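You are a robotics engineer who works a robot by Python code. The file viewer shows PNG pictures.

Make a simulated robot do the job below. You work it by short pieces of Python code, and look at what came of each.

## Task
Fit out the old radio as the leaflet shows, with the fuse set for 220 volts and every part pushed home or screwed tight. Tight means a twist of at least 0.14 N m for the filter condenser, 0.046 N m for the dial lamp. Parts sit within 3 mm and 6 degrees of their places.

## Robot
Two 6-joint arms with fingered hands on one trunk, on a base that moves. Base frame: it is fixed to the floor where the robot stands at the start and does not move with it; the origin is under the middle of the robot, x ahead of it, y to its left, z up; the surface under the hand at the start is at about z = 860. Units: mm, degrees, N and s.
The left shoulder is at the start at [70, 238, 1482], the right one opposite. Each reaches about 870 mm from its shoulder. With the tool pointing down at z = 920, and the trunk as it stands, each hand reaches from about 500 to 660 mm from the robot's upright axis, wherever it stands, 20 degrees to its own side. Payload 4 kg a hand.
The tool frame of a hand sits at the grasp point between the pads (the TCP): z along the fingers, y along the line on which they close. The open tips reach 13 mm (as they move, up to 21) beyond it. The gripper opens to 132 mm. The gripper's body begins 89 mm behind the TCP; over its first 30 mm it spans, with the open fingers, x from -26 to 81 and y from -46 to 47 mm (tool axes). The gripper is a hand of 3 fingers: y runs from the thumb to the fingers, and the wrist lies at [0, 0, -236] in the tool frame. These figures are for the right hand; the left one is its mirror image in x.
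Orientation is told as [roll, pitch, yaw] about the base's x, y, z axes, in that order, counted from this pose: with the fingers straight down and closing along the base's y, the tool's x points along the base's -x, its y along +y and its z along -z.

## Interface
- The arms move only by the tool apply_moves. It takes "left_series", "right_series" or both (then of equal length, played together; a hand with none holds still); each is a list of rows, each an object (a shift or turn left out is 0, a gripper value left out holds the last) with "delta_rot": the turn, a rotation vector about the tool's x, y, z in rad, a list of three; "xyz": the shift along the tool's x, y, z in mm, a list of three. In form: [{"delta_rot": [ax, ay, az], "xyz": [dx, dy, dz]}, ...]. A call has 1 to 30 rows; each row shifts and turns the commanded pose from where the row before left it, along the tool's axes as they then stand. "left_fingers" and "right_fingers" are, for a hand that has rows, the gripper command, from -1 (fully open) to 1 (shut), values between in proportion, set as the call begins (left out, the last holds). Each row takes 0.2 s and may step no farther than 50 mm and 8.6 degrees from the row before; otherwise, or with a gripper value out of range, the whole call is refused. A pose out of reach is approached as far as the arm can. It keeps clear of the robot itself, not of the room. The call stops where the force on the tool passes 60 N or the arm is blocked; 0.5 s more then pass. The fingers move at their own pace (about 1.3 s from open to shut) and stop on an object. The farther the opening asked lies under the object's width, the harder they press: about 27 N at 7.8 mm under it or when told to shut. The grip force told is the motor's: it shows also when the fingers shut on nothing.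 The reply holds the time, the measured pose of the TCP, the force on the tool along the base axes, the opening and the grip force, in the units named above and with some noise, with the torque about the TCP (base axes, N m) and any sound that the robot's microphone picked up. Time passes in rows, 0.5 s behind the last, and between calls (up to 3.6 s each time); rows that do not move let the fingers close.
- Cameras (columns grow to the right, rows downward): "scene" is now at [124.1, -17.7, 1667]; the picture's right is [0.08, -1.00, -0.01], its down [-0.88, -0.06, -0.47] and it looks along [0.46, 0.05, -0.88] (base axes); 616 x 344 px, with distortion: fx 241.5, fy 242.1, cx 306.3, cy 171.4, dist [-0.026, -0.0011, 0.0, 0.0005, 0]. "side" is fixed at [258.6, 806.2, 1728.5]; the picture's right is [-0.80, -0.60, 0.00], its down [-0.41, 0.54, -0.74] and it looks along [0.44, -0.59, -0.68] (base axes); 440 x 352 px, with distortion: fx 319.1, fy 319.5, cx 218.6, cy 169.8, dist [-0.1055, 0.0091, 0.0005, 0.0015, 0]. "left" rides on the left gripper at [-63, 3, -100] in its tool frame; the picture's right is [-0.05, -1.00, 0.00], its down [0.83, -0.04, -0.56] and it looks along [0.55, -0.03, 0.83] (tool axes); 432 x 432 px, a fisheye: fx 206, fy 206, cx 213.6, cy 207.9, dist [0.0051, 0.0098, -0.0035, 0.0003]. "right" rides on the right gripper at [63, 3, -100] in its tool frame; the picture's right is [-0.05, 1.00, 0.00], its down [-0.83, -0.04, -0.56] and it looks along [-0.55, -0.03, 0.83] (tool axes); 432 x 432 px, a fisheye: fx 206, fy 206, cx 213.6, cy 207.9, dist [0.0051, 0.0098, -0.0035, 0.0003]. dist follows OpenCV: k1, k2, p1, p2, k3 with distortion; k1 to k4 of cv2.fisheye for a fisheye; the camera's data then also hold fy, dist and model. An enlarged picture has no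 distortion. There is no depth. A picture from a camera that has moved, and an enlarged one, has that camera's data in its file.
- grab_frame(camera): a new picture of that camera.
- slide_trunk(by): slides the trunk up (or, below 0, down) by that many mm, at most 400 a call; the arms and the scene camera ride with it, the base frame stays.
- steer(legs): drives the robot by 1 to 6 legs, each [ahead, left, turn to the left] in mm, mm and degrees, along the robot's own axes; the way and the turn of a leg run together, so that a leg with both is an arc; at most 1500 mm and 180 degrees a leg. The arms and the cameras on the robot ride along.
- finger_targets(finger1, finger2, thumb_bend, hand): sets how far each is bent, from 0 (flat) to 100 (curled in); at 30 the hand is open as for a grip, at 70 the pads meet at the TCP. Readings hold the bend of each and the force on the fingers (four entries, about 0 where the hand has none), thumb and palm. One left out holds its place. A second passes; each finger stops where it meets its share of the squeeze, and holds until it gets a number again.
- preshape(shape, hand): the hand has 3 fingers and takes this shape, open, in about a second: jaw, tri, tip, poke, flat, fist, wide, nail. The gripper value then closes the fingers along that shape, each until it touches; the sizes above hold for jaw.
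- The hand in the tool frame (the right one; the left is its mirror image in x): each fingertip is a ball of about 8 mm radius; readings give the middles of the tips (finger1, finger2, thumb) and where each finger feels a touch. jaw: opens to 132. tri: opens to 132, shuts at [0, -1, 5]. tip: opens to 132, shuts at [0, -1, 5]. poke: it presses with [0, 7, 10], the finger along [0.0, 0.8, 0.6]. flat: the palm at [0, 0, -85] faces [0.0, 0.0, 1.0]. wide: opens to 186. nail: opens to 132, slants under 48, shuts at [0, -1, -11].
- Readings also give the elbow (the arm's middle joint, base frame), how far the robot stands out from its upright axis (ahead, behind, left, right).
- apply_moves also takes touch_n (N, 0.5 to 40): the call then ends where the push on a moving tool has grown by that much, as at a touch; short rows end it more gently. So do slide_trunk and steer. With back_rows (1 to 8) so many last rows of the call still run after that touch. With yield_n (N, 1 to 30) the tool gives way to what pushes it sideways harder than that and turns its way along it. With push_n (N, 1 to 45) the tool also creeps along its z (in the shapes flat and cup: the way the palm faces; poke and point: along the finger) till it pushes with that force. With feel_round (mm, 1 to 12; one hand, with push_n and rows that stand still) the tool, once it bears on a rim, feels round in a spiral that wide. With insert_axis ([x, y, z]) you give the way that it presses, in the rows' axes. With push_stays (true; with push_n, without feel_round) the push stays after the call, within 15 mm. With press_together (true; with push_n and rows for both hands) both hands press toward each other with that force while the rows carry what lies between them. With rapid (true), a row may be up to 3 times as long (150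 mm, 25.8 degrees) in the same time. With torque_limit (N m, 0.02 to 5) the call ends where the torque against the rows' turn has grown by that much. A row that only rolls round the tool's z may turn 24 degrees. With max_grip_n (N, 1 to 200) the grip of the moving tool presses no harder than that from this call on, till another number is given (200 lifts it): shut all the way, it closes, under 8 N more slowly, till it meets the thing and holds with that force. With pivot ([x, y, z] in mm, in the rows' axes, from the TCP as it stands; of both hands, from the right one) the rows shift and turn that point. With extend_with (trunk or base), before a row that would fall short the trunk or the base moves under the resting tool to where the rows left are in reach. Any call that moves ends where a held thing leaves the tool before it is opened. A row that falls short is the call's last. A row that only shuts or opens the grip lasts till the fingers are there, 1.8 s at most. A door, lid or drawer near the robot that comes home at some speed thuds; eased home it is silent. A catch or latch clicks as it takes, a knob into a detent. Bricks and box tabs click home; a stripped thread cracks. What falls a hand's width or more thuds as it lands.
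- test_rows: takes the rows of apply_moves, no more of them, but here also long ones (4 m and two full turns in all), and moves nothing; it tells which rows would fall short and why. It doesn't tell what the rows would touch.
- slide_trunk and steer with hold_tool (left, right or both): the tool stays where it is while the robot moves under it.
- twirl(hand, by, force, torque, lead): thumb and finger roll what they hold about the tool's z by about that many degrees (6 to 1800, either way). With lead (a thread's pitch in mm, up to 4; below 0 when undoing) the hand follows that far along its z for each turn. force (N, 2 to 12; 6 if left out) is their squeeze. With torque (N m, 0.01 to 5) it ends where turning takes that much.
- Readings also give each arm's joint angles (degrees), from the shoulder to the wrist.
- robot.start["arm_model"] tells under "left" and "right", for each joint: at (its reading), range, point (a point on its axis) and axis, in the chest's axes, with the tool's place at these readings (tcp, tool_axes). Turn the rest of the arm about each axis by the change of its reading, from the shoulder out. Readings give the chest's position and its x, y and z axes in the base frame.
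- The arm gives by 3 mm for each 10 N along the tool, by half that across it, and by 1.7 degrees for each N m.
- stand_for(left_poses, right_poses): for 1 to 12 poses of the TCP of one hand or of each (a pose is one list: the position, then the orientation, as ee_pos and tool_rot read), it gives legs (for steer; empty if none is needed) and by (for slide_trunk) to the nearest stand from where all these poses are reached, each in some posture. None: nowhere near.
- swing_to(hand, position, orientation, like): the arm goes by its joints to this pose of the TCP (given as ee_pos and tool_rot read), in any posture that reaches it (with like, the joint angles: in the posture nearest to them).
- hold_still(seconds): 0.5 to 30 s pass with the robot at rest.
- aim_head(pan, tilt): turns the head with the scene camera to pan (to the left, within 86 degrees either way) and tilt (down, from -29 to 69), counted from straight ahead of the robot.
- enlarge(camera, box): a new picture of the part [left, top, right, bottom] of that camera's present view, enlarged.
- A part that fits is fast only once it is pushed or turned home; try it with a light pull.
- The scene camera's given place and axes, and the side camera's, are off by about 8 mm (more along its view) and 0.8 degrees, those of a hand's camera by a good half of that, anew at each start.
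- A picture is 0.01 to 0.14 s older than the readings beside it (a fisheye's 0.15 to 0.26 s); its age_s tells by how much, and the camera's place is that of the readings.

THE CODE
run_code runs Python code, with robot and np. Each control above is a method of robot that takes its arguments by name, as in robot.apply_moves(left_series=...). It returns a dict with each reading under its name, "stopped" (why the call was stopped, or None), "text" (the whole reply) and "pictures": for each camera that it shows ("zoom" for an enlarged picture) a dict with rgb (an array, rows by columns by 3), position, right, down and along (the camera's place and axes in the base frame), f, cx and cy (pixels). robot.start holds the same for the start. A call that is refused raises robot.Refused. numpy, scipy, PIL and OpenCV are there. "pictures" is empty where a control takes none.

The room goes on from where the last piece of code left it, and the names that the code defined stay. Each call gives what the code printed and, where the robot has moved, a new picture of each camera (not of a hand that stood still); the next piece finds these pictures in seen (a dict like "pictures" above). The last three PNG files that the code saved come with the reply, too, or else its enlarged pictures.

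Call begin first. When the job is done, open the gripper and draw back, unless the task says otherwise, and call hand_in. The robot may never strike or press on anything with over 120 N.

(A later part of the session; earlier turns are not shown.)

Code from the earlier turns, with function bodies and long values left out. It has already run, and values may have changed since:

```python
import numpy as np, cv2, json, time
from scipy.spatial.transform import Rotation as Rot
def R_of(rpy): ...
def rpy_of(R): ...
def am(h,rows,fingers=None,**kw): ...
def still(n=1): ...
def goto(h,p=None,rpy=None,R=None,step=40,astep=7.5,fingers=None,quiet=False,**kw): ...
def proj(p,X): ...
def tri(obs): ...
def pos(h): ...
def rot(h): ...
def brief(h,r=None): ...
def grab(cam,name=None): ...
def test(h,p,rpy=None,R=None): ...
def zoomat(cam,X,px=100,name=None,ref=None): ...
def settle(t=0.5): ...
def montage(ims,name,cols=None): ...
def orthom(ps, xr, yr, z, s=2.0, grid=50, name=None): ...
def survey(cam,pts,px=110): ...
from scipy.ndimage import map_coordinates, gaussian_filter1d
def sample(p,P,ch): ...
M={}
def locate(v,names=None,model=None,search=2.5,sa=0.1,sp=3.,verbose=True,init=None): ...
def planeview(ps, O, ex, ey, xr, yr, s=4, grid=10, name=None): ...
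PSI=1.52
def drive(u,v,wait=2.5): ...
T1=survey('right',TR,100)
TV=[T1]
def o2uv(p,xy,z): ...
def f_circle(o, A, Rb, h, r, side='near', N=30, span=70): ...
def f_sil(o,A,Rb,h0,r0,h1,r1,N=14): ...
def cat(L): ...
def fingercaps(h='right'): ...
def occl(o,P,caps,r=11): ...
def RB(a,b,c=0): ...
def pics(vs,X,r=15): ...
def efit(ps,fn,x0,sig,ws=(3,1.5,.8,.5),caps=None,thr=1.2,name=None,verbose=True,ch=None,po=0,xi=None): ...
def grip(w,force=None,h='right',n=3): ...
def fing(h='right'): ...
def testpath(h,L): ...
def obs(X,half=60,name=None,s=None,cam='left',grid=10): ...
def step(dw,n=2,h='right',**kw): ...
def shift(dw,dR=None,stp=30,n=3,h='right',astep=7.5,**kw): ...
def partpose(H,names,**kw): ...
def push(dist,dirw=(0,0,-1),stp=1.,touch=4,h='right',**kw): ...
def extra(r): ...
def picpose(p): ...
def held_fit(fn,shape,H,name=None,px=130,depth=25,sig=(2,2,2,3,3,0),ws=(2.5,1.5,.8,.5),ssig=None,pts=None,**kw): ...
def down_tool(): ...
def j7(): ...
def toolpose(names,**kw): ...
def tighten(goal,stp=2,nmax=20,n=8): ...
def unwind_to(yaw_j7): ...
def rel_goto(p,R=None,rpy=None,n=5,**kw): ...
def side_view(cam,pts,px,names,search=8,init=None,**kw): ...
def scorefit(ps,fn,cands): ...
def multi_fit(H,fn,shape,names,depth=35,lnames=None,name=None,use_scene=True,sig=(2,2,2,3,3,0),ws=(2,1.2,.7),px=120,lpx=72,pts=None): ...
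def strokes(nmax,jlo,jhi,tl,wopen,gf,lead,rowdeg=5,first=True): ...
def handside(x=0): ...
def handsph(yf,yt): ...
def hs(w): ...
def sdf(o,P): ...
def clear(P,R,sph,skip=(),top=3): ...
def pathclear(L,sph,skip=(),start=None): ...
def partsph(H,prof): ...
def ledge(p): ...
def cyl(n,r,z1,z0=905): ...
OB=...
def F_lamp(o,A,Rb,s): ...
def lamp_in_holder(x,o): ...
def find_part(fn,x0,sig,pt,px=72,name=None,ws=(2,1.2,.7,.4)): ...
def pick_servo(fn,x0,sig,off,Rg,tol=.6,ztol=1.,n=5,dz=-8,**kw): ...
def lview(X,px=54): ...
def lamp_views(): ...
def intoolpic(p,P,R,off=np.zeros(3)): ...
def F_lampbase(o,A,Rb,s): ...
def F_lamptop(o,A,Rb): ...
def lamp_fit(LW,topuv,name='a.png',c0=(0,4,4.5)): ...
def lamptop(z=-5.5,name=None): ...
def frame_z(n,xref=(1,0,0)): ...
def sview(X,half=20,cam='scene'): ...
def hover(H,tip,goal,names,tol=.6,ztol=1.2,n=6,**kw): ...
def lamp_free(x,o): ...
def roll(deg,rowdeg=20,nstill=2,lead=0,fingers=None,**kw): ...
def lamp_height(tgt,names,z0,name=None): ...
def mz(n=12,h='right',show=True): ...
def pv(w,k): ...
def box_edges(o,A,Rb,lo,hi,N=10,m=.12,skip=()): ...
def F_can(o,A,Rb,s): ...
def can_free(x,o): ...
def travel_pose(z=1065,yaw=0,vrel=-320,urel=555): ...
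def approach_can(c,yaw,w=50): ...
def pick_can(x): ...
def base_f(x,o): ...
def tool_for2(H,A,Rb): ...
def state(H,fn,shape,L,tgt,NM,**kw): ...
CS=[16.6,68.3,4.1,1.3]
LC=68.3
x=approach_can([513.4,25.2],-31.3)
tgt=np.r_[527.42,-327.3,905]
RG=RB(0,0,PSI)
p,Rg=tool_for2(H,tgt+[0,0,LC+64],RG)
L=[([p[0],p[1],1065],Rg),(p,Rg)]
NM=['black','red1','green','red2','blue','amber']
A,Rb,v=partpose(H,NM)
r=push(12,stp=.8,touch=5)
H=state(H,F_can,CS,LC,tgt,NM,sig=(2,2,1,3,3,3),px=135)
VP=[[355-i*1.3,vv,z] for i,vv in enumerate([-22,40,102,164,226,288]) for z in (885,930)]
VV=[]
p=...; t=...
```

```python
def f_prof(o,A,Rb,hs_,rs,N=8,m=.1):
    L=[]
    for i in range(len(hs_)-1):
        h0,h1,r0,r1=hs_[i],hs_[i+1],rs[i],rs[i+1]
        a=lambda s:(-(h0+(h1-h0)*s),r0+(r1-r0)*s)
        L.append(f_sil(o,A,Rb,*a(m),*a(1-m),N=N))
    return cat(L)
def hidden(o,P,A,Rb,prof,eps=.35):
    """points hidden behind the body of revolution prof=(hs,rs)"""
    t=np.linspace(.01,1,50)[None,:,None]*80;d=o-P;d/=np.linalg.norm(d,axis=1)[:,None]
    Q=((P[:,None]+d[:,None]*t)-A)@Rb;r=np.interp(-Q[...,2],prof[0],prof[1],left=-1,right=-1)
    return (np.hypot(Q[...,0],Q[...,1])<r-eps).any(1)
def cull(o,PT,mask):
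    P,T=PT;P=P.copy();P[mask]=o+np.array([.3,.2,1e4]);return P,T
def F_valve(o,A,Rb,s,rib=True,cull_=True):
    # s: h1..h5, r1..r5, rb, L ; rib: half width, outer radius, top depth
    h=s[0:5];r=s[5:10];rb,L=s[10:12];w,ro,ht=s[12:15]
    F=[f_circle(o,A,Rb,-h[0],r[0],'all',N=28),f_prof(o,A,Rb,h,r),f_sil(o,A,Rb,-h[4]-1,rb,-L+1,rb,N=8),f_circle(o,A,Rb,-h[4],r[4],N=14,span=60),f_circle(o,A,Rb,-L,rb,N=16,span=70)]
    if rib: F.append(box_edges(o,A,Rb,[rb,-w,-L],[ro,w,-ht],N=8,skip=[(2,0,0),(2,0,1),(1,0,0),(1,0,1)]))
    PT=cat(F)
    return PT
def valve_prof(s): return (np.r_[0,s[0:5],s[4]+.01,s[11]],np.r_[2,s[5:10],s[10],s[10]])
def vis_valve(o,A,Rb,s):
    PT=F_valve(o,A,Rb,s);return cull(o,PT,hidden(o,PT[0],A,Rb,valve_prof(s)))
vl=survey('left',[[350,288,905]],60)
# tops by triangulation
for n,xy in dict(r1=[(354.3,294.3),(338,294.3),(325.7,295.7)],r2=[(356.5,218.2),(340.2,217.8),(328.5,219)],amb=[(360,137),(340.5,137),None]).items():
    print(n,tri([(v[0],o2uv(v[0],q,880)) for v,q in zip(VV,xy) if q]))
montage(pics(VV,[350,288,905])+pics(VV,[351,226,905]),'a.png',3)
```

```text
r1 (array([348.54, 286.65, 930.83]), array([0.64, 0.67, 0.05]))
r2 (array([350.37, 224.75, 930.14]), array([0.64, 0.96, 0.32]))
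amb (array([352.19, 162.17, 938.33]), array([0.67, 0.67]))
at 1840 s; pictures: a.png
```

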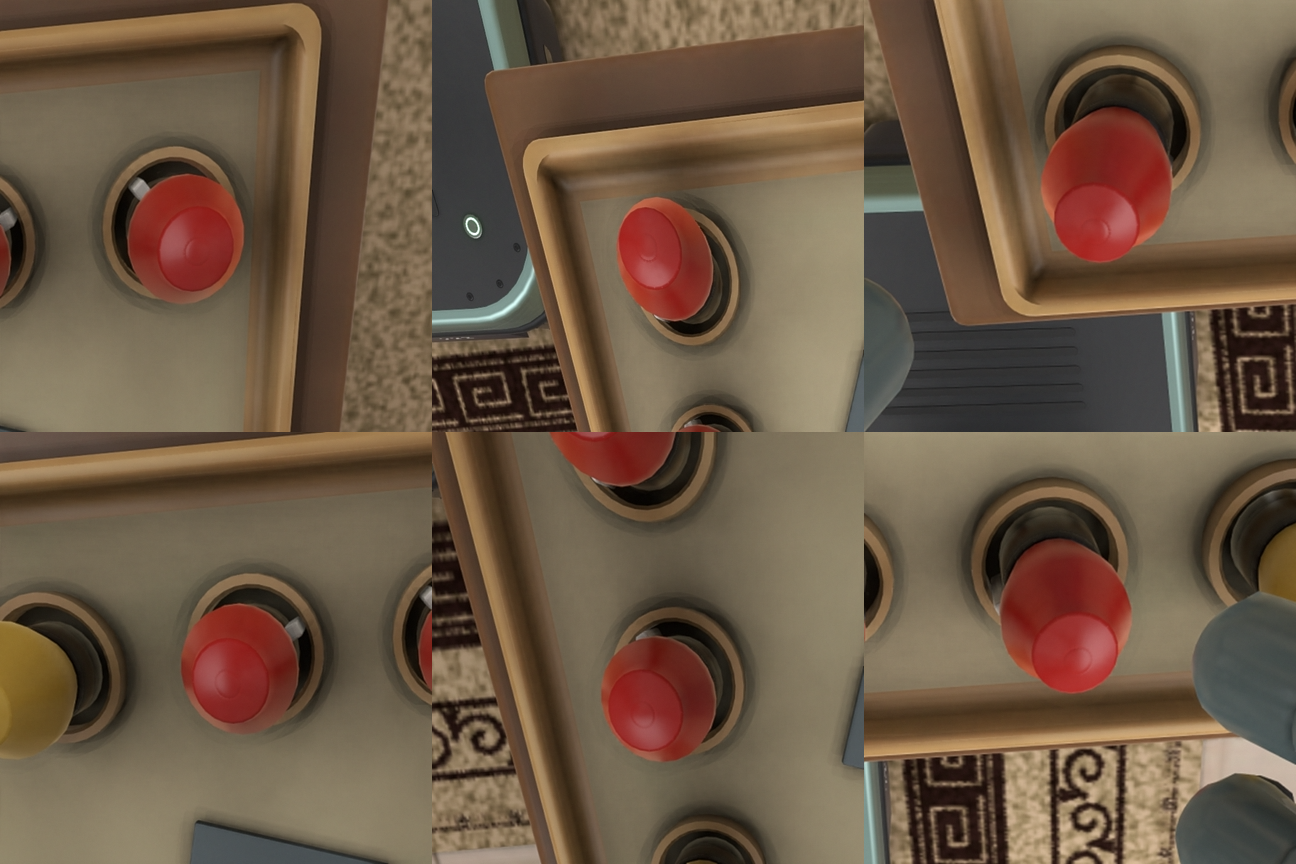

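```python
def ringf(x,o): return cat([f_circle(o,x[:3],np.eye(3),0,x[3],'all',N=40),f_circle(o,x[:3],np.eye(3),0,x[4],'all',N=40)])
TM={}
for n,c in dict(h5=[349,286.5],h4=[350.5,225],h3=[352.3,164],h2=[354,103]).items():
    ps=pics(VV,c+[876]);x=efit(ps,ringf,c+[875,20.2,17.7],[2,2,3,.5,.5],ws=(1.5,1.2,.8,.5),po=.8,name='b.png' if n=='h4' else None);TM[n]=(x[:3],x[3])
```

```text
efit [349.03 286.64 873.31  20.45  17.89] sd [0.51 0.5  1.83 0.14 0.12] n 194 inl 0.92 ('off', [[0.5, -0.7, -0.2], [0.1, 1.1, -0.5], [-0.6, -0.4, 0.8]])
efit [350.22 224.87 876.22  20.22  17.68] sd [0.51 0.48 1.82 0.14 0.12] n 187 inl 0.8 ('off', [[0.3, -1.1, -0.8], [-0.7, 0.8, -0.5], [0.5, 0.3, 1.3]])
efit [352.35 163.01 873.45  20.43  17.87] sd [0.5  0.71 1.78 0.13 0.12] n 168 inl 0.96 ('off', [[0.5, -0.7, -0.2], [0.2, 1.3, -0.4], [-0.7, -0.4, 0.7]])
efit [354.16 102.28 873.74  20.38  17.8 ] sd [0.49 0.97 1.67 0.12 0.11] n 193 inl 0.83 ('off', [[0.7, 0.2, -0.4], [-0.1, -0.6, -0.4], [-0.6, 0.5, 1.0]])
at 1840 s; pictures: b.png
```

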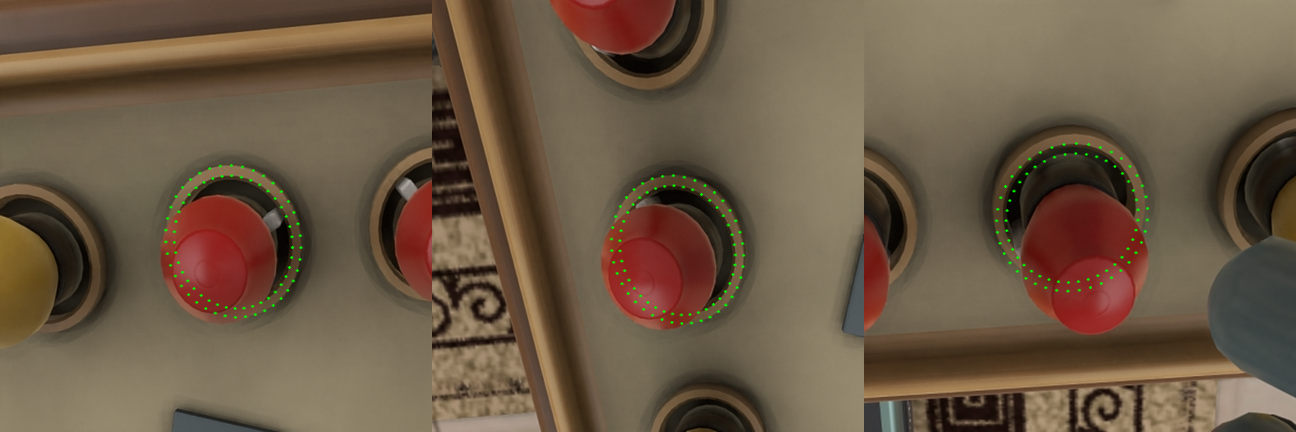

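```python
TM={'h%d'%i:(np.array([357.3-1.65*i,-21.2+61.55*i,873.5]),20.42) for i in range(6)}
VP=[list(TM['h%d'%i][0][:2])+[z] for i in range(6) for z in (900,)]
for p,rpy in [([380,250,1040],[0,0,-90]),([335,240,1005],[0,-35,0]),([335,110,1010],[0,-35,0])]:
    t=test('right',p,rpy);print(t)
    if 'every' in t:
        goto('right',p,rpy,quiet=True)
        if rpy[1]: settle(1.5);VV.append(survey('right',VP,120))
for v in VV: locate(v,model=TM,search=2.5)
vl=survey('left',[[350,288,905]],60);locate(vl,['h5','h4'],model=TM,search=4,init=[-3,0,-2],sa=.03,sp=5)
def valve_free(x,o): return vis_valve(o,x[:3],RB(x[3],x[4],x[5]),x[6:])
RED=[3.5,13,23,27,47, 9,10.4,14.8,14.8,11.6, 12.5,70, 2,16.3,47]
ssig=[1,2,2,2,2, .5,.5,.5,.5,.5, .5,1, .5,1,2]
ps=pics(VV,[349,286.5,905])+[vl[1]]
x=efit(ps,valve_free,[349,286.5,935.5,0,0,-143]+RED,[1,1,2,0,0,10]+ssig,ws=(2,1.5,1,.7,.5),name='a.png')
```

```text
every row is in reach
every row is in reach
every row is in reach
locate d [ 0.61 -0.68 -1.38] rot [ 0.01 -0.   -0.  ] {'h0': 0.25, 'h1': 0.65, 'h2': 0.81, 'h3': 0.71, 'h4': 0.77, 'h5': 0.75}
locate d [-0.    0.95 -2.05] rot [0.06 0.01 0.04] {'h1': 0.67, 'h2': 0.79, 'h3': 0.67, 'h4': 0.75, 'h5': 0.79}
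locate d [-0.8  -0.06  0.05] rot [-0.04  0.01 -0.03] {'h1': 0.77, 'h2': 0.79, 'h3': 0.62, 'h4': 0.73, 'h5': 0.73}
locate d [ 0.06 -0.61 -1.65] rot [-0.01 -0.05  0.04] {'h0': 0.48, 'h1': 0.6, 'h2': 0.81, 'h3': 0.75, 'h4': 0.75, 'h5': 0.77}
locate d [ 0.18  0.24 -1.74] rot [ 0.06 -0.04  0.02] {'h0': 0.77, 'h1': 0.73, 'h2': 0.77, 'h3': 0.75, 'h4': 0.77, 'h5': 0.75}
locate d [-0.64  5.    0.41] rot [0. 0. 0.] {'h5': 0.75, 'h4': 0.52}
efit [ 349.25  286.55  935.17    0.      0.   -141.01    3.72   12.06   22.09   30.89   47.76    9.07   10.45   14.86   14.76   11.54   13.03   69.33    2.18
   16.27   46.36] sd [0.01 0.01 0.54 0.11 0.54 0.58 0.56 0.61 0.54 0.02 0.06 0.03 0.04 0.03 0.02 0.54 0.03 0.03 0.54] n 863 inl 0.74
at 1851 s; pictures: scene, right, side, a.png
```

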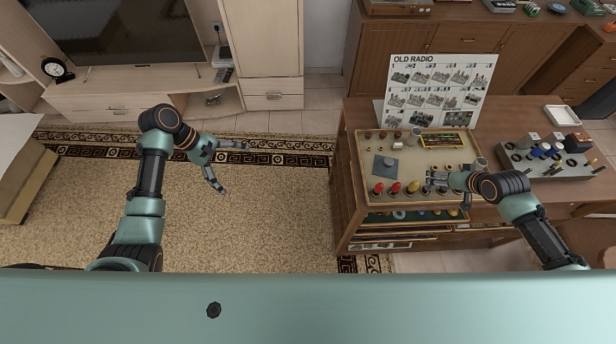

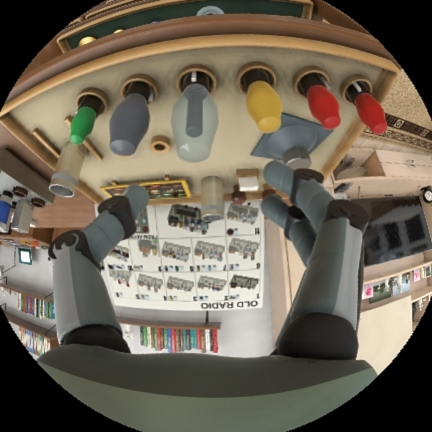

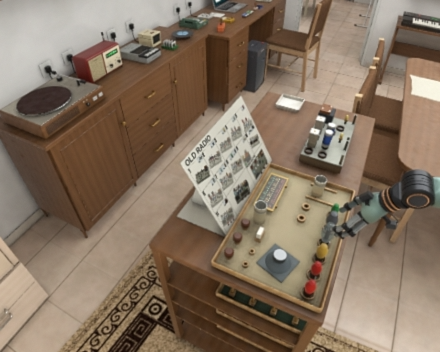

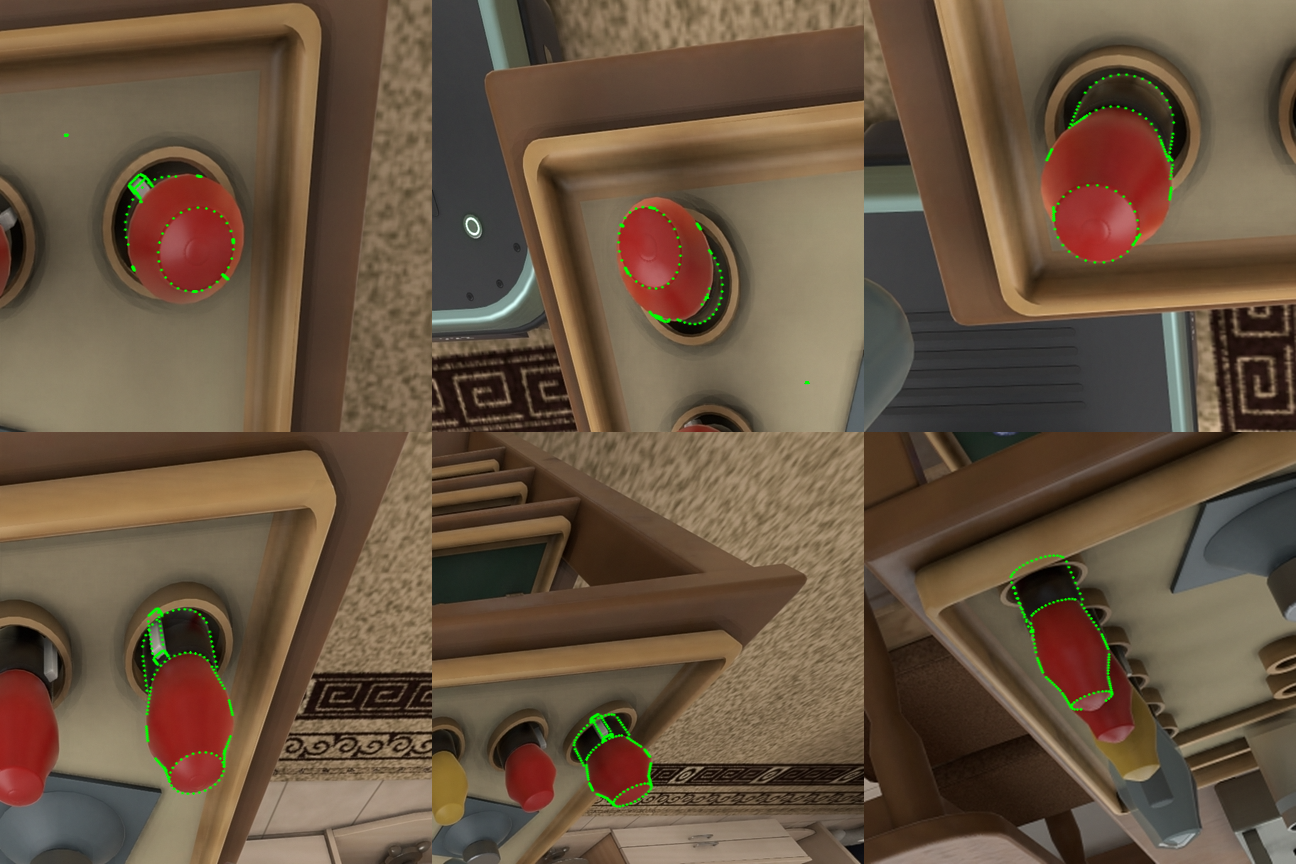

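```python
VS={'red':x[6:].copy()};VX={'r1':x[:6].copy()}
ims=[]
for i in range(5):
    c=TM['h%d'%i][0];v=VV[4] if i<4 else VV[3]
    p=pics([v],np.r_[c[:2],900])[0];d=c-p['position'];d[2]=0;d/=np.linalg.norm(d)
    ims.append(planeview([p,v[0]],np.r_[c[:2],0],np.cross(d,[0,0,1.]),[0,0,1],(-30,30),(840,975),5,10))
montage(ims,'a.png')
montage([pics([VV[4] if i<4 else VV[3]],np.r_[TM['h%d'%i][0][:2],900])[0] for i in range(5)],'b.png',3)
```

```text
at 1851 s; pictures: a.png, b.png
```

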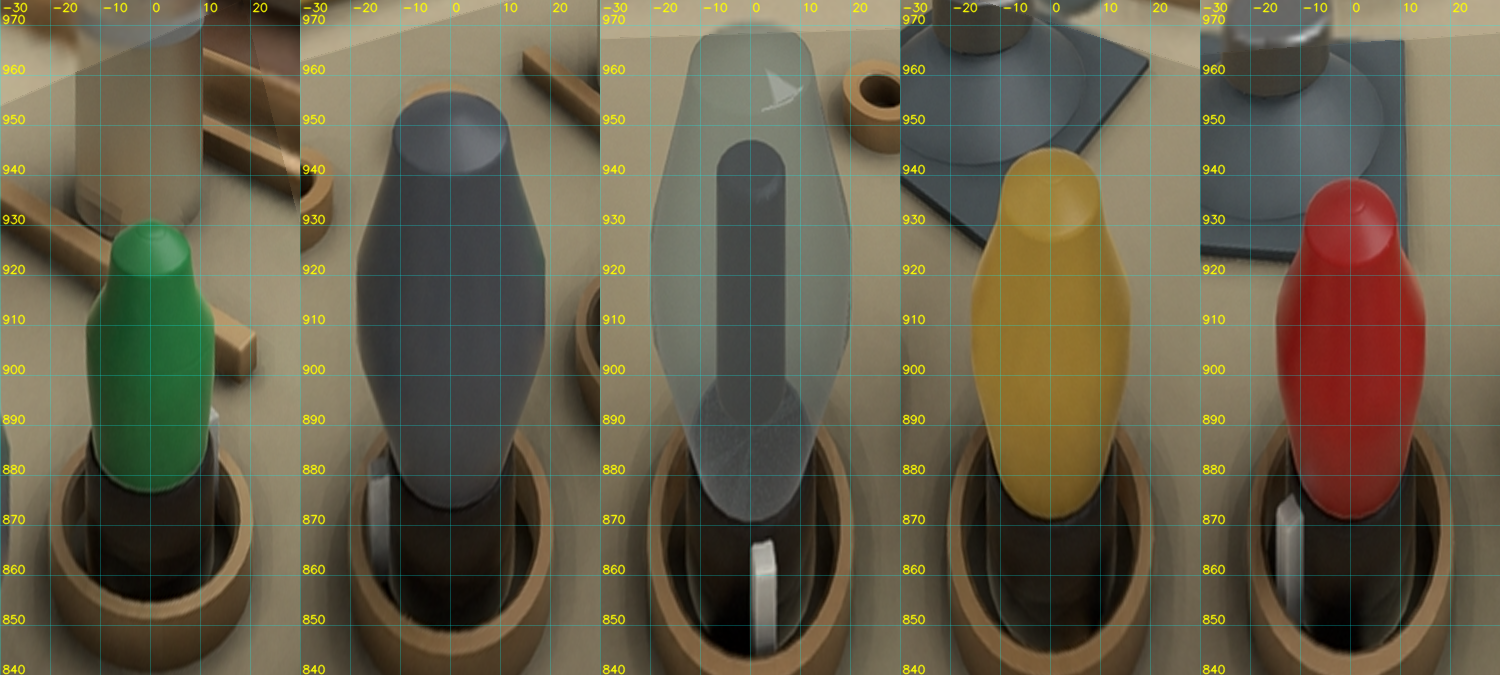

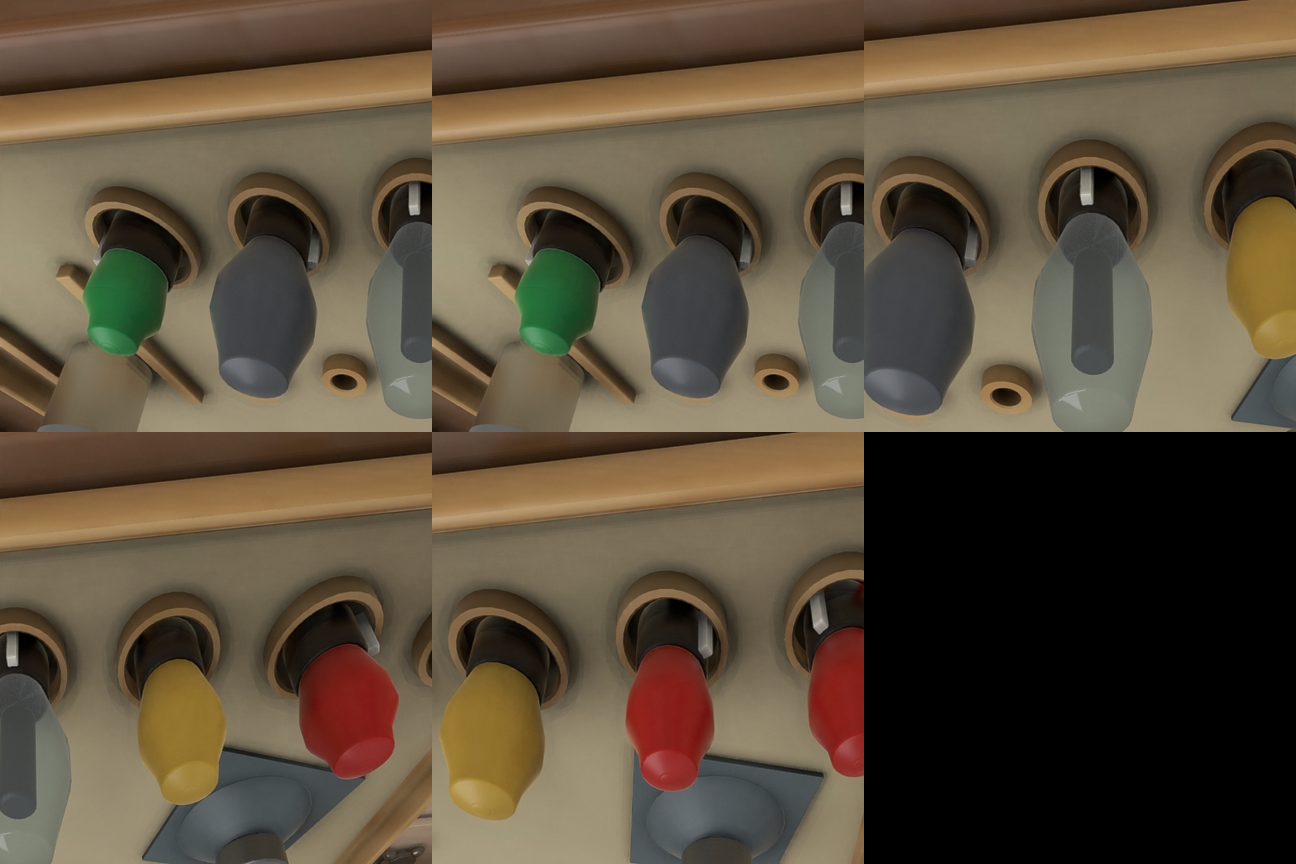

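```python
def F_valve(o,A,Rb,s,rib=True):
    h=s[0:5];r=s[5:10];rb,L=s[10:12];w,ro,ht=s[12:15]
    F=[f_circle(o,A,Rb,-h[0],r[0],'all',N=28),f_prof(o,A,Rb,h,r),f_circle(o,A,Rb,-h[2],r[2],'far',N=16,span=75),f_sil(o,A,Rb,-h[4]-1,rb,-L+1,rb,N=8),f_circle(o,A,Rb,-h[4],r[4],N=14,span=60),f_circle(o,A,Rb,-L,rb,N=16,span=70)]
    if rib: F.append(box_edges(o,A,Rb,[rb,-w,-L],[ro,w,-ht],N=8,skip=[(2,0,0),(2,0,1),(1,0,0),(1,0,1)]))
    return cat(F)
for v in (T1,TV[1],TV[3]): locate(v,model=TM,search=2.5)
def guess(top,rmax,rtop,ang,i):
    G=top-887.4;c=TM['h%d'%i][0]
    return [c[0],c[1],top,0,0,ang, .078*G,.25*G,.46*G,.645*G,G, rtop,rtop+(rmax-rtop)*.25,rmax,rmax,11.54, 13.03,top-865.8, 2.1,16.3,G-1.4]
sg_=[1,1,0,0,0,10, 2,2,2,2,1, .5,.7,.5,.5,.3, .1,0, .1,.2,.5]
for n,g0,im in [('r2',guess(935.2,14.8,9.07,122,4),None),('amber',guess(940.5,15.8,9.8,-45,3),None),('blue',guess(964,19.9,12.2,-172,2),'a.png'),('black',guess(952.5,18.8,11.5,75,1),'b.png'),('green',guess(928,12.8,7.9,-125,0),'c.png')]:
    ps=pics(VV[3:]+[T1,TV[1]]+VV[:3],np.r_[g0[:2],905])
    c=scorefit(ps,valve_free,[np.array(g0)+np.r_[np.zeros(5),a,np.zeros(15)] for a in range(-24,25,4)])
    x=efit(ps,valve_free,c,sg_,ws=(2,1.5,1,.7,.5),name=im);VX[n]=x[:6].copy()
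    if n!='r2': VS[n]=x[6:].copy()
```

```text
locate d [-0.05  0.94 -1.39] rot [ 0.03  0.04 -0.03] {'h0': 0.77, 'h1': 0.65, 'h2': 0.73, 'h3': 0.71, 'h4': 0.69, 'h5': 0.54}
locate: nothing seen
locate d [-0.21  1.83 -1.61] rot [0.04 0.01 0.02] {'h0': 0.77, 'h1': 0.67, 'h2': 0.69}
efit [350.93 224.94 935.2    0.     0.   117.39   3.96  12.06  21.95  30.09  47.9    9.06  10.32  14.83  14.7   11.43  13.06  69.4    2.15  16.17  46.91] sd [0.01 0.01 0.1  0.03 0.2  0.1  0.32 0.09 0.02 0.06 0.03 0.04 0.04 0.01 0.02 0.03 0.06] n 949 inl 0.78 
efit [352.55 163.37 940.5    0.     0.   -34.25   3.35  13.27  24.17  34.87  52.8    9.71  11.71  15.94  15.69  11.57  13.09  74.7    2.08  16.53  50.91] sd [0.01 0.01 0.1  0.03 0.38 0.11 0.26 0.1  0.01 0.11 0.03 0.05 0.04 0.01 0.02 0.03 0.09] n 909 inl 0.79 
efit [ 354.3   101.75  964.      0.      0.   -192.01    6.49   18.3    32.72   48.25   76.56   13.32   16.04   19.88   19.81   11.5    13.07   98.2     2.04
   16.48   74.  ] sd [0.01 0.01 0.11 0.07 0.1  0.16 0.18 0.08 0.03 0.   0.03 0.04 0.04 0.02 0.03 0.03 0.06] n 850 inl 0.79 
efit [355.86  40.12 952.5    0.     0.    71.43   3.4   12.94  29.19  41.91  65.31  11.42  13.46  18.81  18.65  11.41  13.02  86.7    2.2   16.4   63.03] sd [0.01 0.01 0.1  0.02 0.46 0.12 0.19 0.08 0.02 0.13 0.03 0.04 0.05 0.02 0.02 0.03 0.04] n 873 inl 0.76 
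efit [ 357.52  -21.42  928.      0.      0.   -145.35    2.68   11.69   18.47   24.97   40.67    7.87    9.05   12.74   12.77   11.52   13.11   62.2     2.11
   16.68   39.59] sd [0.01 0.02 0.34 0.03 0.2  0.1  0.74 0.06 0.02 0.07 0.04 0.04 0.04 0.02 0.06 0.04 0.09] n 496 inl 0.8
at 1851 s; pictures: a.png, b.png, c.png
```

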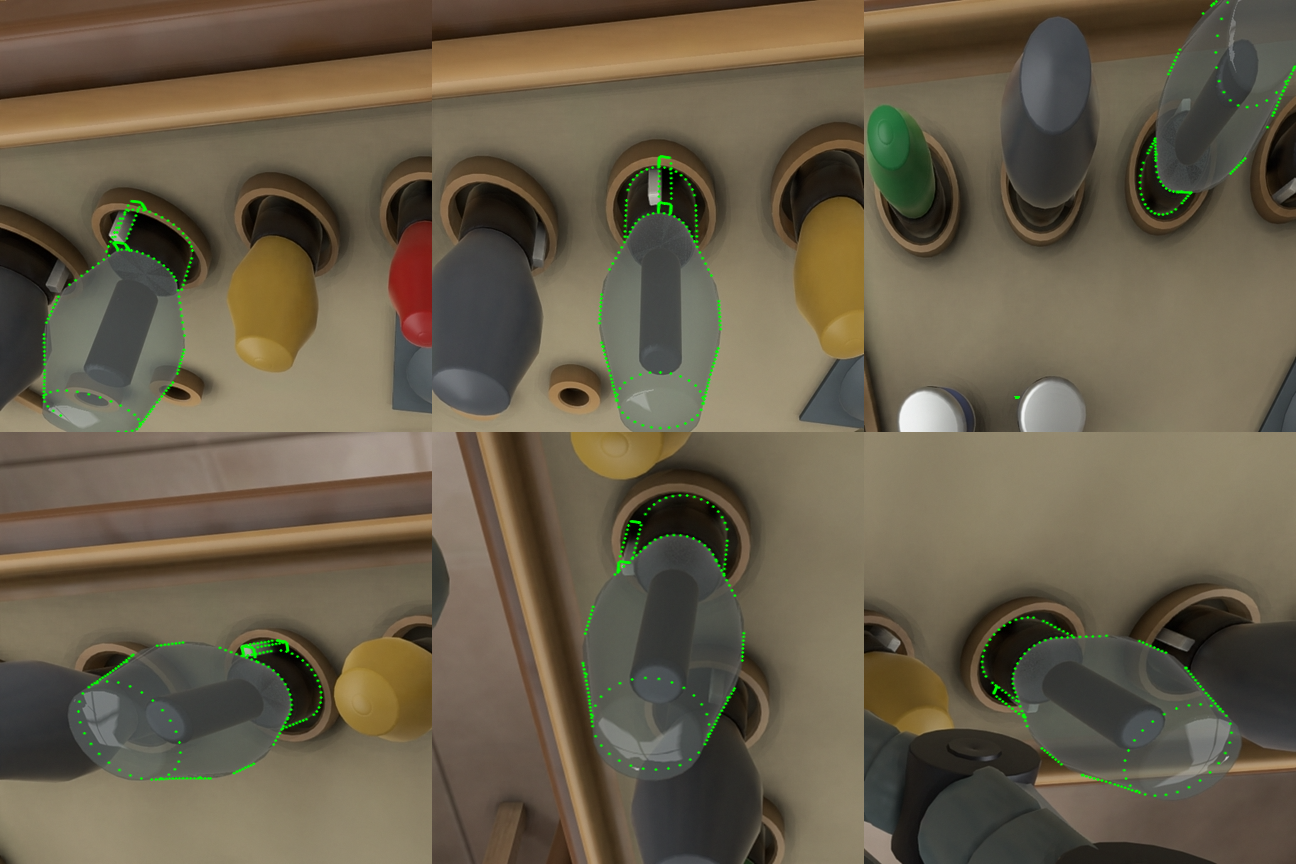

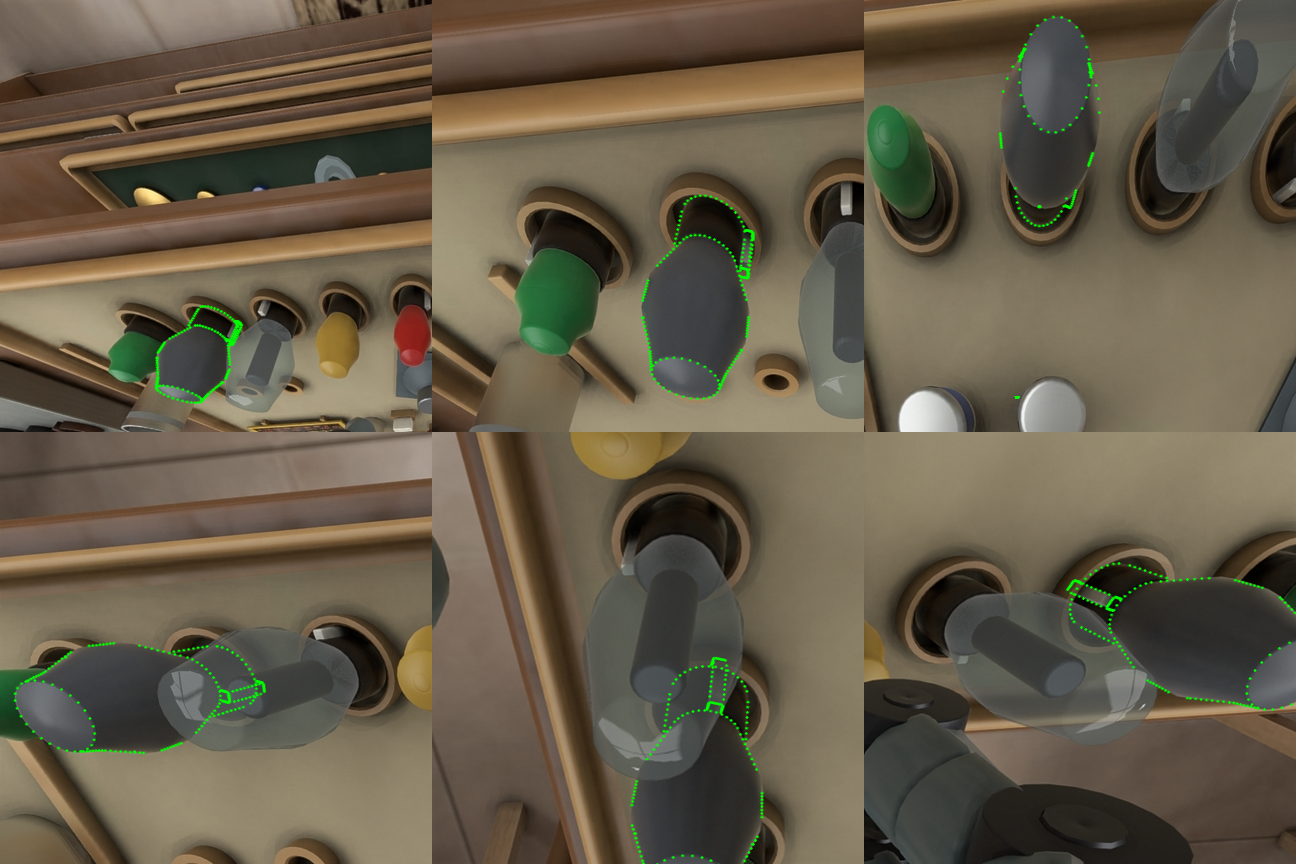

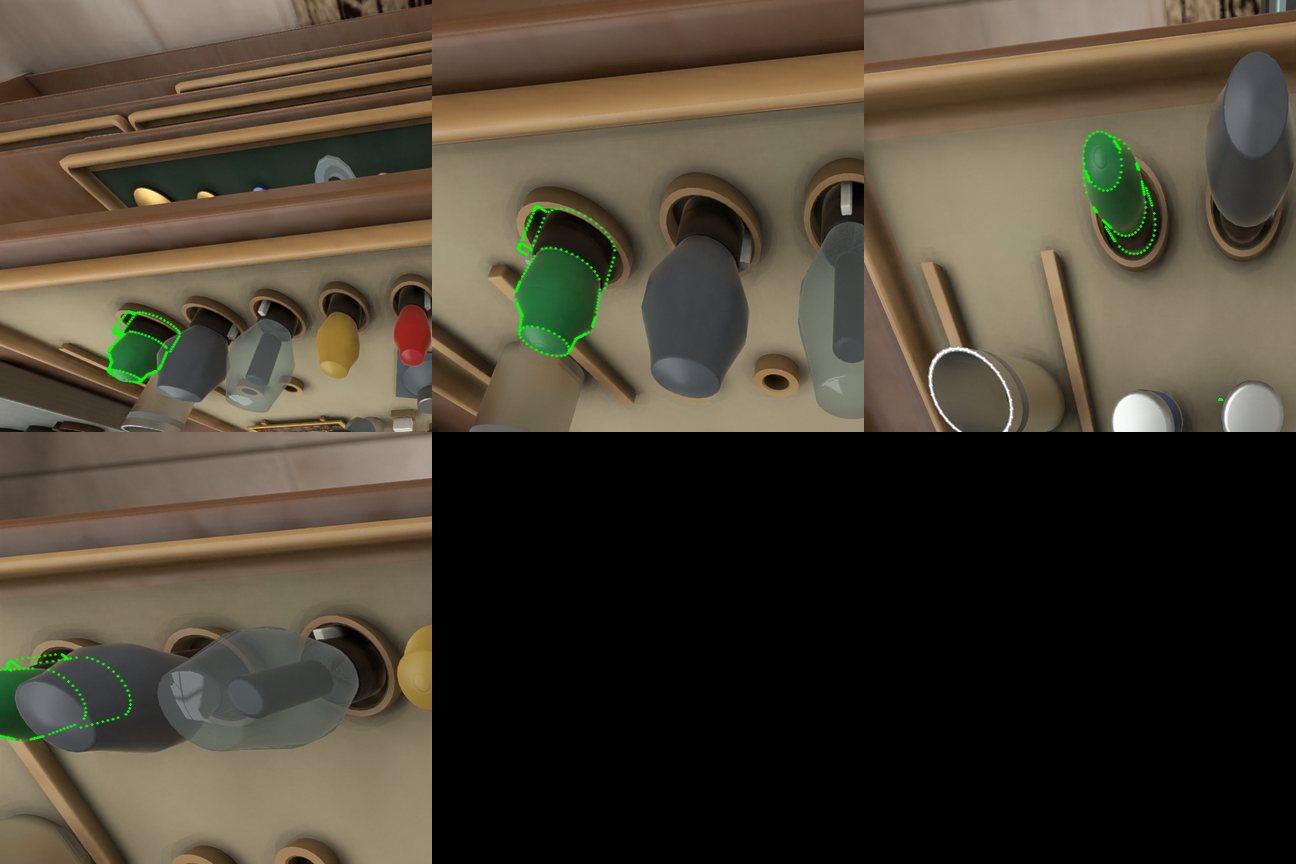

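```python
def rib_scan(ps,A,Rb,s,angs,caps=None):
    L,ht=s[11],s[14];sc=[]
    pts=np.array([[16.3,y,-h] for y in(-1.3,0,1.3) for h in np.linspace(ht+1.5,L-6,6)]+[[r,y,-ht] for y in(-1.2,0,1.2) for r in(14,15.5)]*2)
    for a in angs:
        Rr=Rb@RB(0,0,a);P=A+pts@Rr.T;vals=[]
        for p in ps:
            o=p['position'];vis=~hidden(o,P,A,Rb,valve_prof(s),eps=-.2);ob=Rr.T@(o-A);vis[:18]&=ob[0]>16.3
            if caps is not None: vis&=~occl(o,P,caps,10)
            uv=proj(p,P);h,w=p['rgb'].shape[:2];vis&=(uv[:,0]>0)&(uv[:,1]>0)&(uv[:,0]<w)&(uv[:,1]<h)
            if vis.sum()>2:
                c=sample(p,P[vis],None);vals+=list(c.min(1)-1.*(c.max(1)-c.min(1)))
        sc.append(np.mean(vals) if len(vals)>5 else -99)
    sc=gaussian_filter1d(np.array(sc),1.5);return angs[int(np.argmax(sc))],sc.max()
for n,key in [('r1','red'),('r2','red'),('amber','amber'),('blue','blue'),('black','black'),('green','green')]:
    ps=pics(VV[3:]+[T1,TV[1],TV[3]]+VV[:3],np.r_[VX[n][:2],880]);a0=VX[n][5]
    a,sc=rib_scan(ps,VX[n][:3],np.eye(3),VS[key],np.arange(a0-40,a0+40,1.));print(n,a0,a,sc);VX[n][5]=a
for n,key,hg in [('red1','red',8.5),('red2','red',8.5)]:
    c=M[n][0];z=905+VS[key][11]-hg+5
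    print(n,[(y,clear(np.r_[c[:2],z]-R_of([0,0,y])[:,1]*2.3,[0,0,y],handsph(12.5,15),top=1)[0][1],clear(np.r_[c[:2],z]-R_of([0,0,y])[:,1]*2.3,[0,0,y],handsph(19,19.5),top=1)[0][1]) for y in range(75,-261,-15)])
```

```text
r1 -141.00784829552077 -139.00784829552077 55.52741
r2 117.3944773612433 119.3944773612433 60.30549
amber -34.25493412634148 -27.25493412634148 53.53726
blue -192.0089836318991 -181.0089836318991 67.54385
black 71.42754964457119 72.42754964457119 48.46666
green -145.3518426622455 -112.3518426622455 103.59004
red1 [(75, 17.1, 18.5), (60, 12.8, 11.5), (45, 7.8, 5.2), (30, 4.4, 1.1), (15, 2.5, -1.3), (0, 1.9, -2.0), (-15, 2.8, -0.9), (-30, 5.0, 1.7), (-45, 8.7, 6.4), (-60, 14.0, 12.9), (-75, 16.5, 18.1), (-90, 12.4, 13.1), (-105, 6.9, 6.7), (-120, 2.4, -0.0), (-135, -0.2, -3.7), (-150, -1.2, -5.1), (-165, -0.6, -4.9), (-180, 0.9, -3.9), (-195, -0.9, -5.1), (-210, -1.1, -5.0), (-225, 0.2, -3.3), (-240, 3.1, 1.1), (-255, 8.1, 8.1)]
red2 [(75, -0.8, -5.2), (60, 2.1, -0.1), (45, -0.1, -3.6), (30, -1.1, -5.1), (15, -0.6, -4.8), (0, 1.0, -3.9), (-15, -0.8, -5.0), (-30, -1.0, -4.9), (-45, 0.3, -3.2), (-60, 2.8, 0.3), (-75, 0.4, -2.2), (-90, 1.5, -1.2), (-105, 5.8, 3.8), (-120, 2.4, -0.0), (-135, -0.2, -3.7), (-150, -1.2, -5.1), (-165, -0.6, -4.8), (-180, 1.0, -3.9), (-195, -0.9, -5.0), (-210, -1.1, -5.0), (-225, -0.1, -3.8), (-240, -0.6, -5.8), (-255, 2.9, -2.4)]
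at 1851 s; pictures: none, as the robot has not moved
```

```python
for i,(n,key) in enumerate([('green','green'),('black','black'),('blue','blue'),('amber','amber'),('r2','red'),('r1','red')]):
    s=VS[key];X=VX[n];OB['t_v%d'%i]=('cyl',X[0],X[1],s[7],865,X[2]-s[1]-2);OB['t_vn%d'%i]=('cyl',X[0],X[1],s[6],865,X[2])
def valve_r(s,h): return float(np.interp(h,*valve_prof(s)))
def pick_valve(n,key,i,yaw,hg,gf=10):
    s=VS[key];X=VX[n].copy();rr=valve_r(s,hg);d=rr+7.3;yo=(d-np.sqrt(d*d-144))/2;w=2*rr+12
    Rg=R_of([0,0,yaw]);off=Rg[:,1]*yo
    g=X[:3]-off+[0,0,-hg+4.7];L=[(np.r_[g[:2],1030],Rg),(g,Rg)]
    t=testpath('right',L);c=pathclear(L,hs(w),skip=['t_v%d'%i,'t_vn%d'%i]);print(t,c,'yo',yo,'w',w)
    assert 'every' in t and c[0][1]>3
    goto('right',L[0][0],R=Rg,quiet=True);grip(w,n=1);rel_goto(g+[0,0,28],Rg,stp=20)
    x0=list(X)+list(s);sg=[2,2,1,0,0,0]+[0]*15
    kw=dict(px=125,dz=-25,ws=(2.5,1.5,.8,.5))
    x=pick_servo(valve_free,x0,sg,off+[0,0,hg-4.7-28],Rg,ztol=3,tol=1,n=3,**kw)
    r=shift([0,0,-28],stp=7,n=4,touch_n=3)
    if r['stopped']: brief('right');return None
    x=pick_servo(valve_free,list(x),sg,off+[0,0,hg-4.7],Rg,ztol=1,tol=.7,n=5,name='b.png',**kw)
    P,R=picpose(grab('right'));H=(R.T@(x[:3]-P),R.T@RB(0,0,X[5]))
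    grip(None,gf,n=16);brief('right');fing()
    r=am('right',[{'xyz':[0,0,-2.5]}]*6+still(3));brief('right');extra(r)
    del OB['t_v%d'%i];del OB['t_vn%d'%i]
    H=held_fit(vis_valve,s,H,name='a.png',sig=(2,2,1.5,3,3,0),px=125)
    return H
goto('right',[380,200,1045],[0,0,0],quiet=True)
H=pick_valve('r1','red',5,-66.5,8.)
```

```text
every row is in reach [('t_v4', 34.7), ('rimL', 37.8), ('t_vn4', 38.2)] yo 2.4634156902318827 w 31.55454162258802
right t 1858.8 pos [348.9 285.6 962.4] rot [ -0.2   0.2 -66.7] F [-0.5  0.1  0.6] M [ 0.01  0.03 -0.01] w 32.4 g 0.1 stop None
   | right_mean force: [0.02, -0.03, -0.4]
efit [ 350.31  286.94  935.48    0.      0.   -139.01    3.72   12.06   22.09   30.89   47.76    9.07   10.45   14.86   14.76   11.54   13.03   69.33    2.18
   16.27   46.36] sd [0.02 0.05 0.16] n 127 inl 0.8 
 pick err [-1.56  0.09 -1.53] [ 0.1 -0.1  0.1]
efit [ 349.46  287.37  936.12    0.      0.   -139.01    3.72   12.06   22.09   30.89   47.76    9.07   10.45   14.86   14.76   11.54   13.03   69.33    2.18
   16.27   46.36] sd [0.02 0.06 0.16] n 126 inl 0.83 
 pick err [-0.84 -0.13 -0.72] [ 0.1 -0.1  0.1]
efit [ 350.51  288.04  935.67    0.      0.   -139.01    3.72   12.06   22.09   30.89   47.76    9.07   10.45   14.86   14.76   11.54   13.03   69.33    2.18
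   16.27   46.36] sd [0.02 0.06 0.14] n 137 inl 0.81 
 pick err [-0.67 -0.52  0.47] [ 0.1 -0.1  0.2]
efit [ 350.45  287.95  935.58    0.      0.   -139.01    3.72   12.06   22.09   30.89   47.76    9.07   10.45   14.86   14.76   11.54   13.03   69.33    2.18
   16.27   46.36] sd [0.02 0.06 0.14] n 137 inl 0.79 
 pick err [-0.71 -0.5   0.37] [ 0.1 -0.1  0.2]
efit [ 350.19  287.65  935.21    0.      0.   -139.01    3.72   12.06   22.09   30.89   47.76    9.07   10.45   14.86   14.76   11.54   13.03   69.33    2.18
   16.27   46.36] sd [0.02 0.06 0.14] n 139 inl 0.76 
 pick err [-0.67  0.25 -0.37] [ 0.1 -0.1  0.2]
efit [ 348.31  287.85  936.17    0.      0.   -139.01    3.72   12.06   22.09   30.89   47.76    9.07   10.45   14.86   14.76   11.54   13.03   69.33    2.18
   16.27   46.36] sd [0.02 0.06 0.14] n 140 inl 0.76 
 pick err [ 0.38 -0.09 -0.99] [ 0.  -0.2  0.2]
right t 1870.1 pos [347.1 287.1 933.4] rot [ -0.1   0.2 -66.7] F [ 1.7 -0.2  1.6] M [ 0.04 -0.04  0.  ] w 14.7 g 10.3 stop None
tip w 14.7 bend [67.0, 66.0, 65.0] tips [[12.3, 12.8, 5.2], [-11.4, 14.4, 5.4], [0.0, -16.0, 3.9]] ff [4.1, 4.8, 0.0, 0.0, 7.9, 0.1] g 10.3
right t 1872.3 pos [348.  284.8 946.1] rot [ -0.2   0.1 -66.7] F [ 0.2  0.3 -1.3] M [ 0.02 -0.02  0.  ] w 14.7 g 10.0 stop None
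   | right_mean force: [0.04, -0.01, -0.13]
efit [-0.57 -0.17  1.43 -0.96 -2.22  0.    3.72 12.06 22.09 30.89 47.76  9.07 10.45 14.86 14.76 11.54 13.03 69.33  2.18 16.27 46.36] sd [0.27 0.13 0.43 0.13 0.13] n 74 inl 0.81 
in hand [-0.79  2.6  -0.89] axis [ -0.21   2.24 -57.26]
at 1872 s; pictures: scene, right, side, b.png, a.png
```

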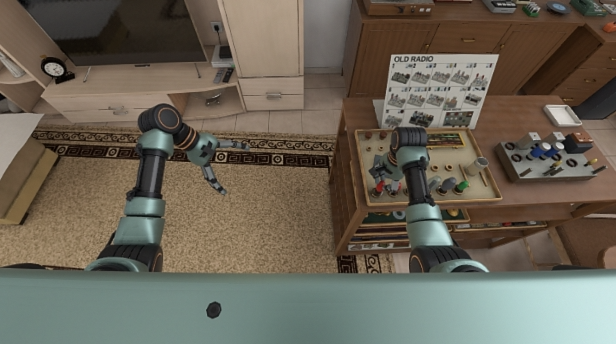

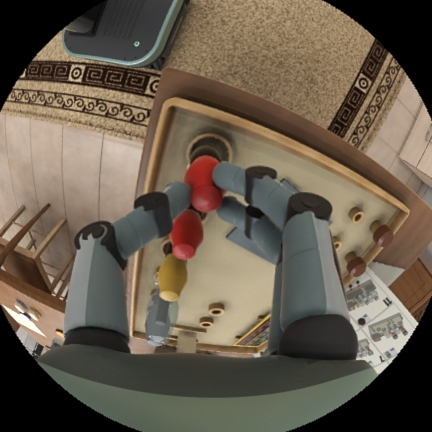

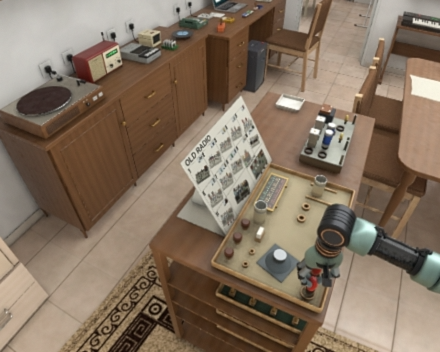

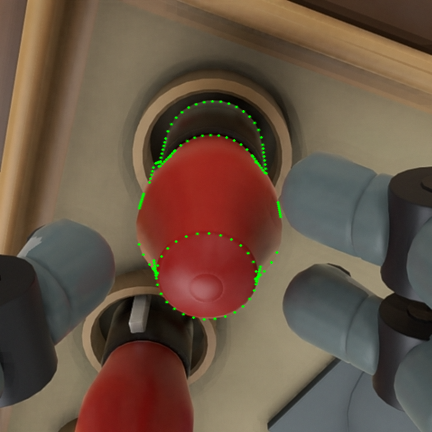

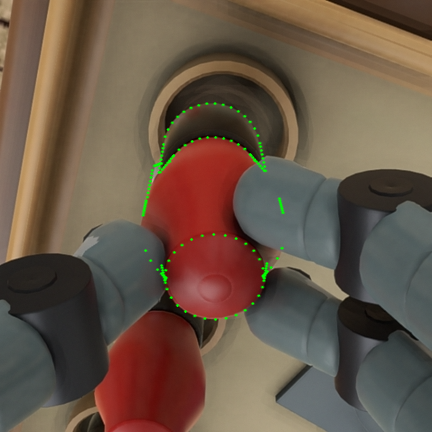

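```python
import functools
_efit=efit
def efit(*a,**k):
    v=k.get('verbose',True);k['verbose']=False
    x=_efit(*a,**k)
    if v: print('efit',x[:6].round(2))
    return x
s=VS['red']
for i in range(2):
    settle(8);H=held_fit(vis_valve,s,H,sig=(2,2,1.5,3,3,0),px=125,verbose=False)
goto('right',[352,285,1035],quiet=True)
def rib_yaw_for(H,ang):
    # tool yaw (tool upright) at which the rib points to ang
    r=R_of([0,0,0])@H[1][:,0];return (ang-np.degrees(np.arctan2(r[1],r[0]))+260)%360-260
y=rib_yaw_for(H,90);print(y,test('right',[390,290,1040],[0,0,y]))
def valve_views(H,s):
    P,R=picpose(grab('right'));X=P+R@(H[0]+H[1]@[0,0,-s[11]/2])
    return dict(P=P,R=R,l=lview(X,58),z=zoomat('right',P+R@(H[0]+H[1]@[0,0,-25]),125),caps=(fingercaps()-P)@R)
def goyaw(p,y,**kw):
    y0=-90-j7()+0;y0=rpy_of(rot('right'))[2];y0+=360*round(((-90-j7())-y0)/360)
    n=int(abs(y-y0)//120)+1;p0=pos('right')
    for k in range(1,n+1): r=goto('right',p0+(np.array(p)-p0)*k/n,[0,0,y0+(y-y0)*k/n],quiet=True,**kw)
    return r
goyaw([390,290,1040],y);settle(1.5);W1=valve_views(H,s)
goyaw([390,290,1040],y+90);settle(1.5);W2=valve_views(H,s)
def valve_multi(H,s,Ws,name='a.png',rib=True):
    ps=[intoolpic(Ws[-1]['z'],Ws[-1]['P'],Ws[-1]['R'])]+[intoolpic(w['l'],w['P'],w['R']) for w in Ws]
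    a,Rh=H
    # shift each left view so that the valve's outline matches
    for k in range(1,len(ps)):
        p=ps[k];o0=p['position'].copy();e1=np.cross(o0-a,Rh[:,2]);e1/=np.linalg.norm(e1);e2=Rh[:,2]
        c=scorefit([p],lambda c,o:F_valve(o,a-c[0]*e1-c[1]*e2,Rh,s,rib=False),[np.array([i,j]) for i in np.arange(-7,7.1,1) for j in np.arange(-7,7.1,1)])
        p['position']=o0+c[0]*e1+c[1]*e2;p['position0']=p['position']
    ang=0
    if rib: ang,sc=rib_scan(ps[1:2],a,Rh,s,np.arange(-30,30,.5));print('rib scan',ang,sc)
    def g(x,o): return vis_valve(o,a+x[:3],Rh@RB(*x[3:6]),s)
    p0=ps[0]['position'].copy()
    def gg(x,o):
        k=int(np.argmin([np.linalg.norm(o-p['position']) for p in ps]))
        return g(x,o) if k==0 else vis_valve(o,a+x[:3]+x[3+3*k:6+3*k],Rh@RB(*x[3:6]),s)
    n=len(ps)-1
    x=efit(ps,gg,[0,0,0,0,0,ang]+[0]*(3*n),[2,2,1.5,3,3,3 if rib else 0]+[1.5]*(3*n),ws=(1.8,1.2,.8,.5),caps=Ws[-1]['caps'],name=name)
    H=(a+x[:3],Rh@RB(*x[3:6]));print('in hand',H[0].round(2),'axis',(H[1][:,2]*57.3).round(2),'bottom',(H[0]-H[1][:,2]*s[11]).round(2));return H
H=valve_multi(H,s,[W1,W2])
```

```text
in hand [-1.    2.32  0.27] axis [ -0.69   3.05 -57.21]
in hand [-1.33  2.26  0.45] axis [ -1.06   2.84 -57.22]
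-197.65918803899382 every row is in reach
rib scan 5.0 53.762806
efit [ 0.12  0.41  0.23  0.02 -1.06  3.46]
in hand [-1.21  2.67  0.68] axis [ -0.71   3.84 -57.17] bottom [-0.35 -1.98 69.85]
at 1900 s; pictures: scene, right, side, a.png
```

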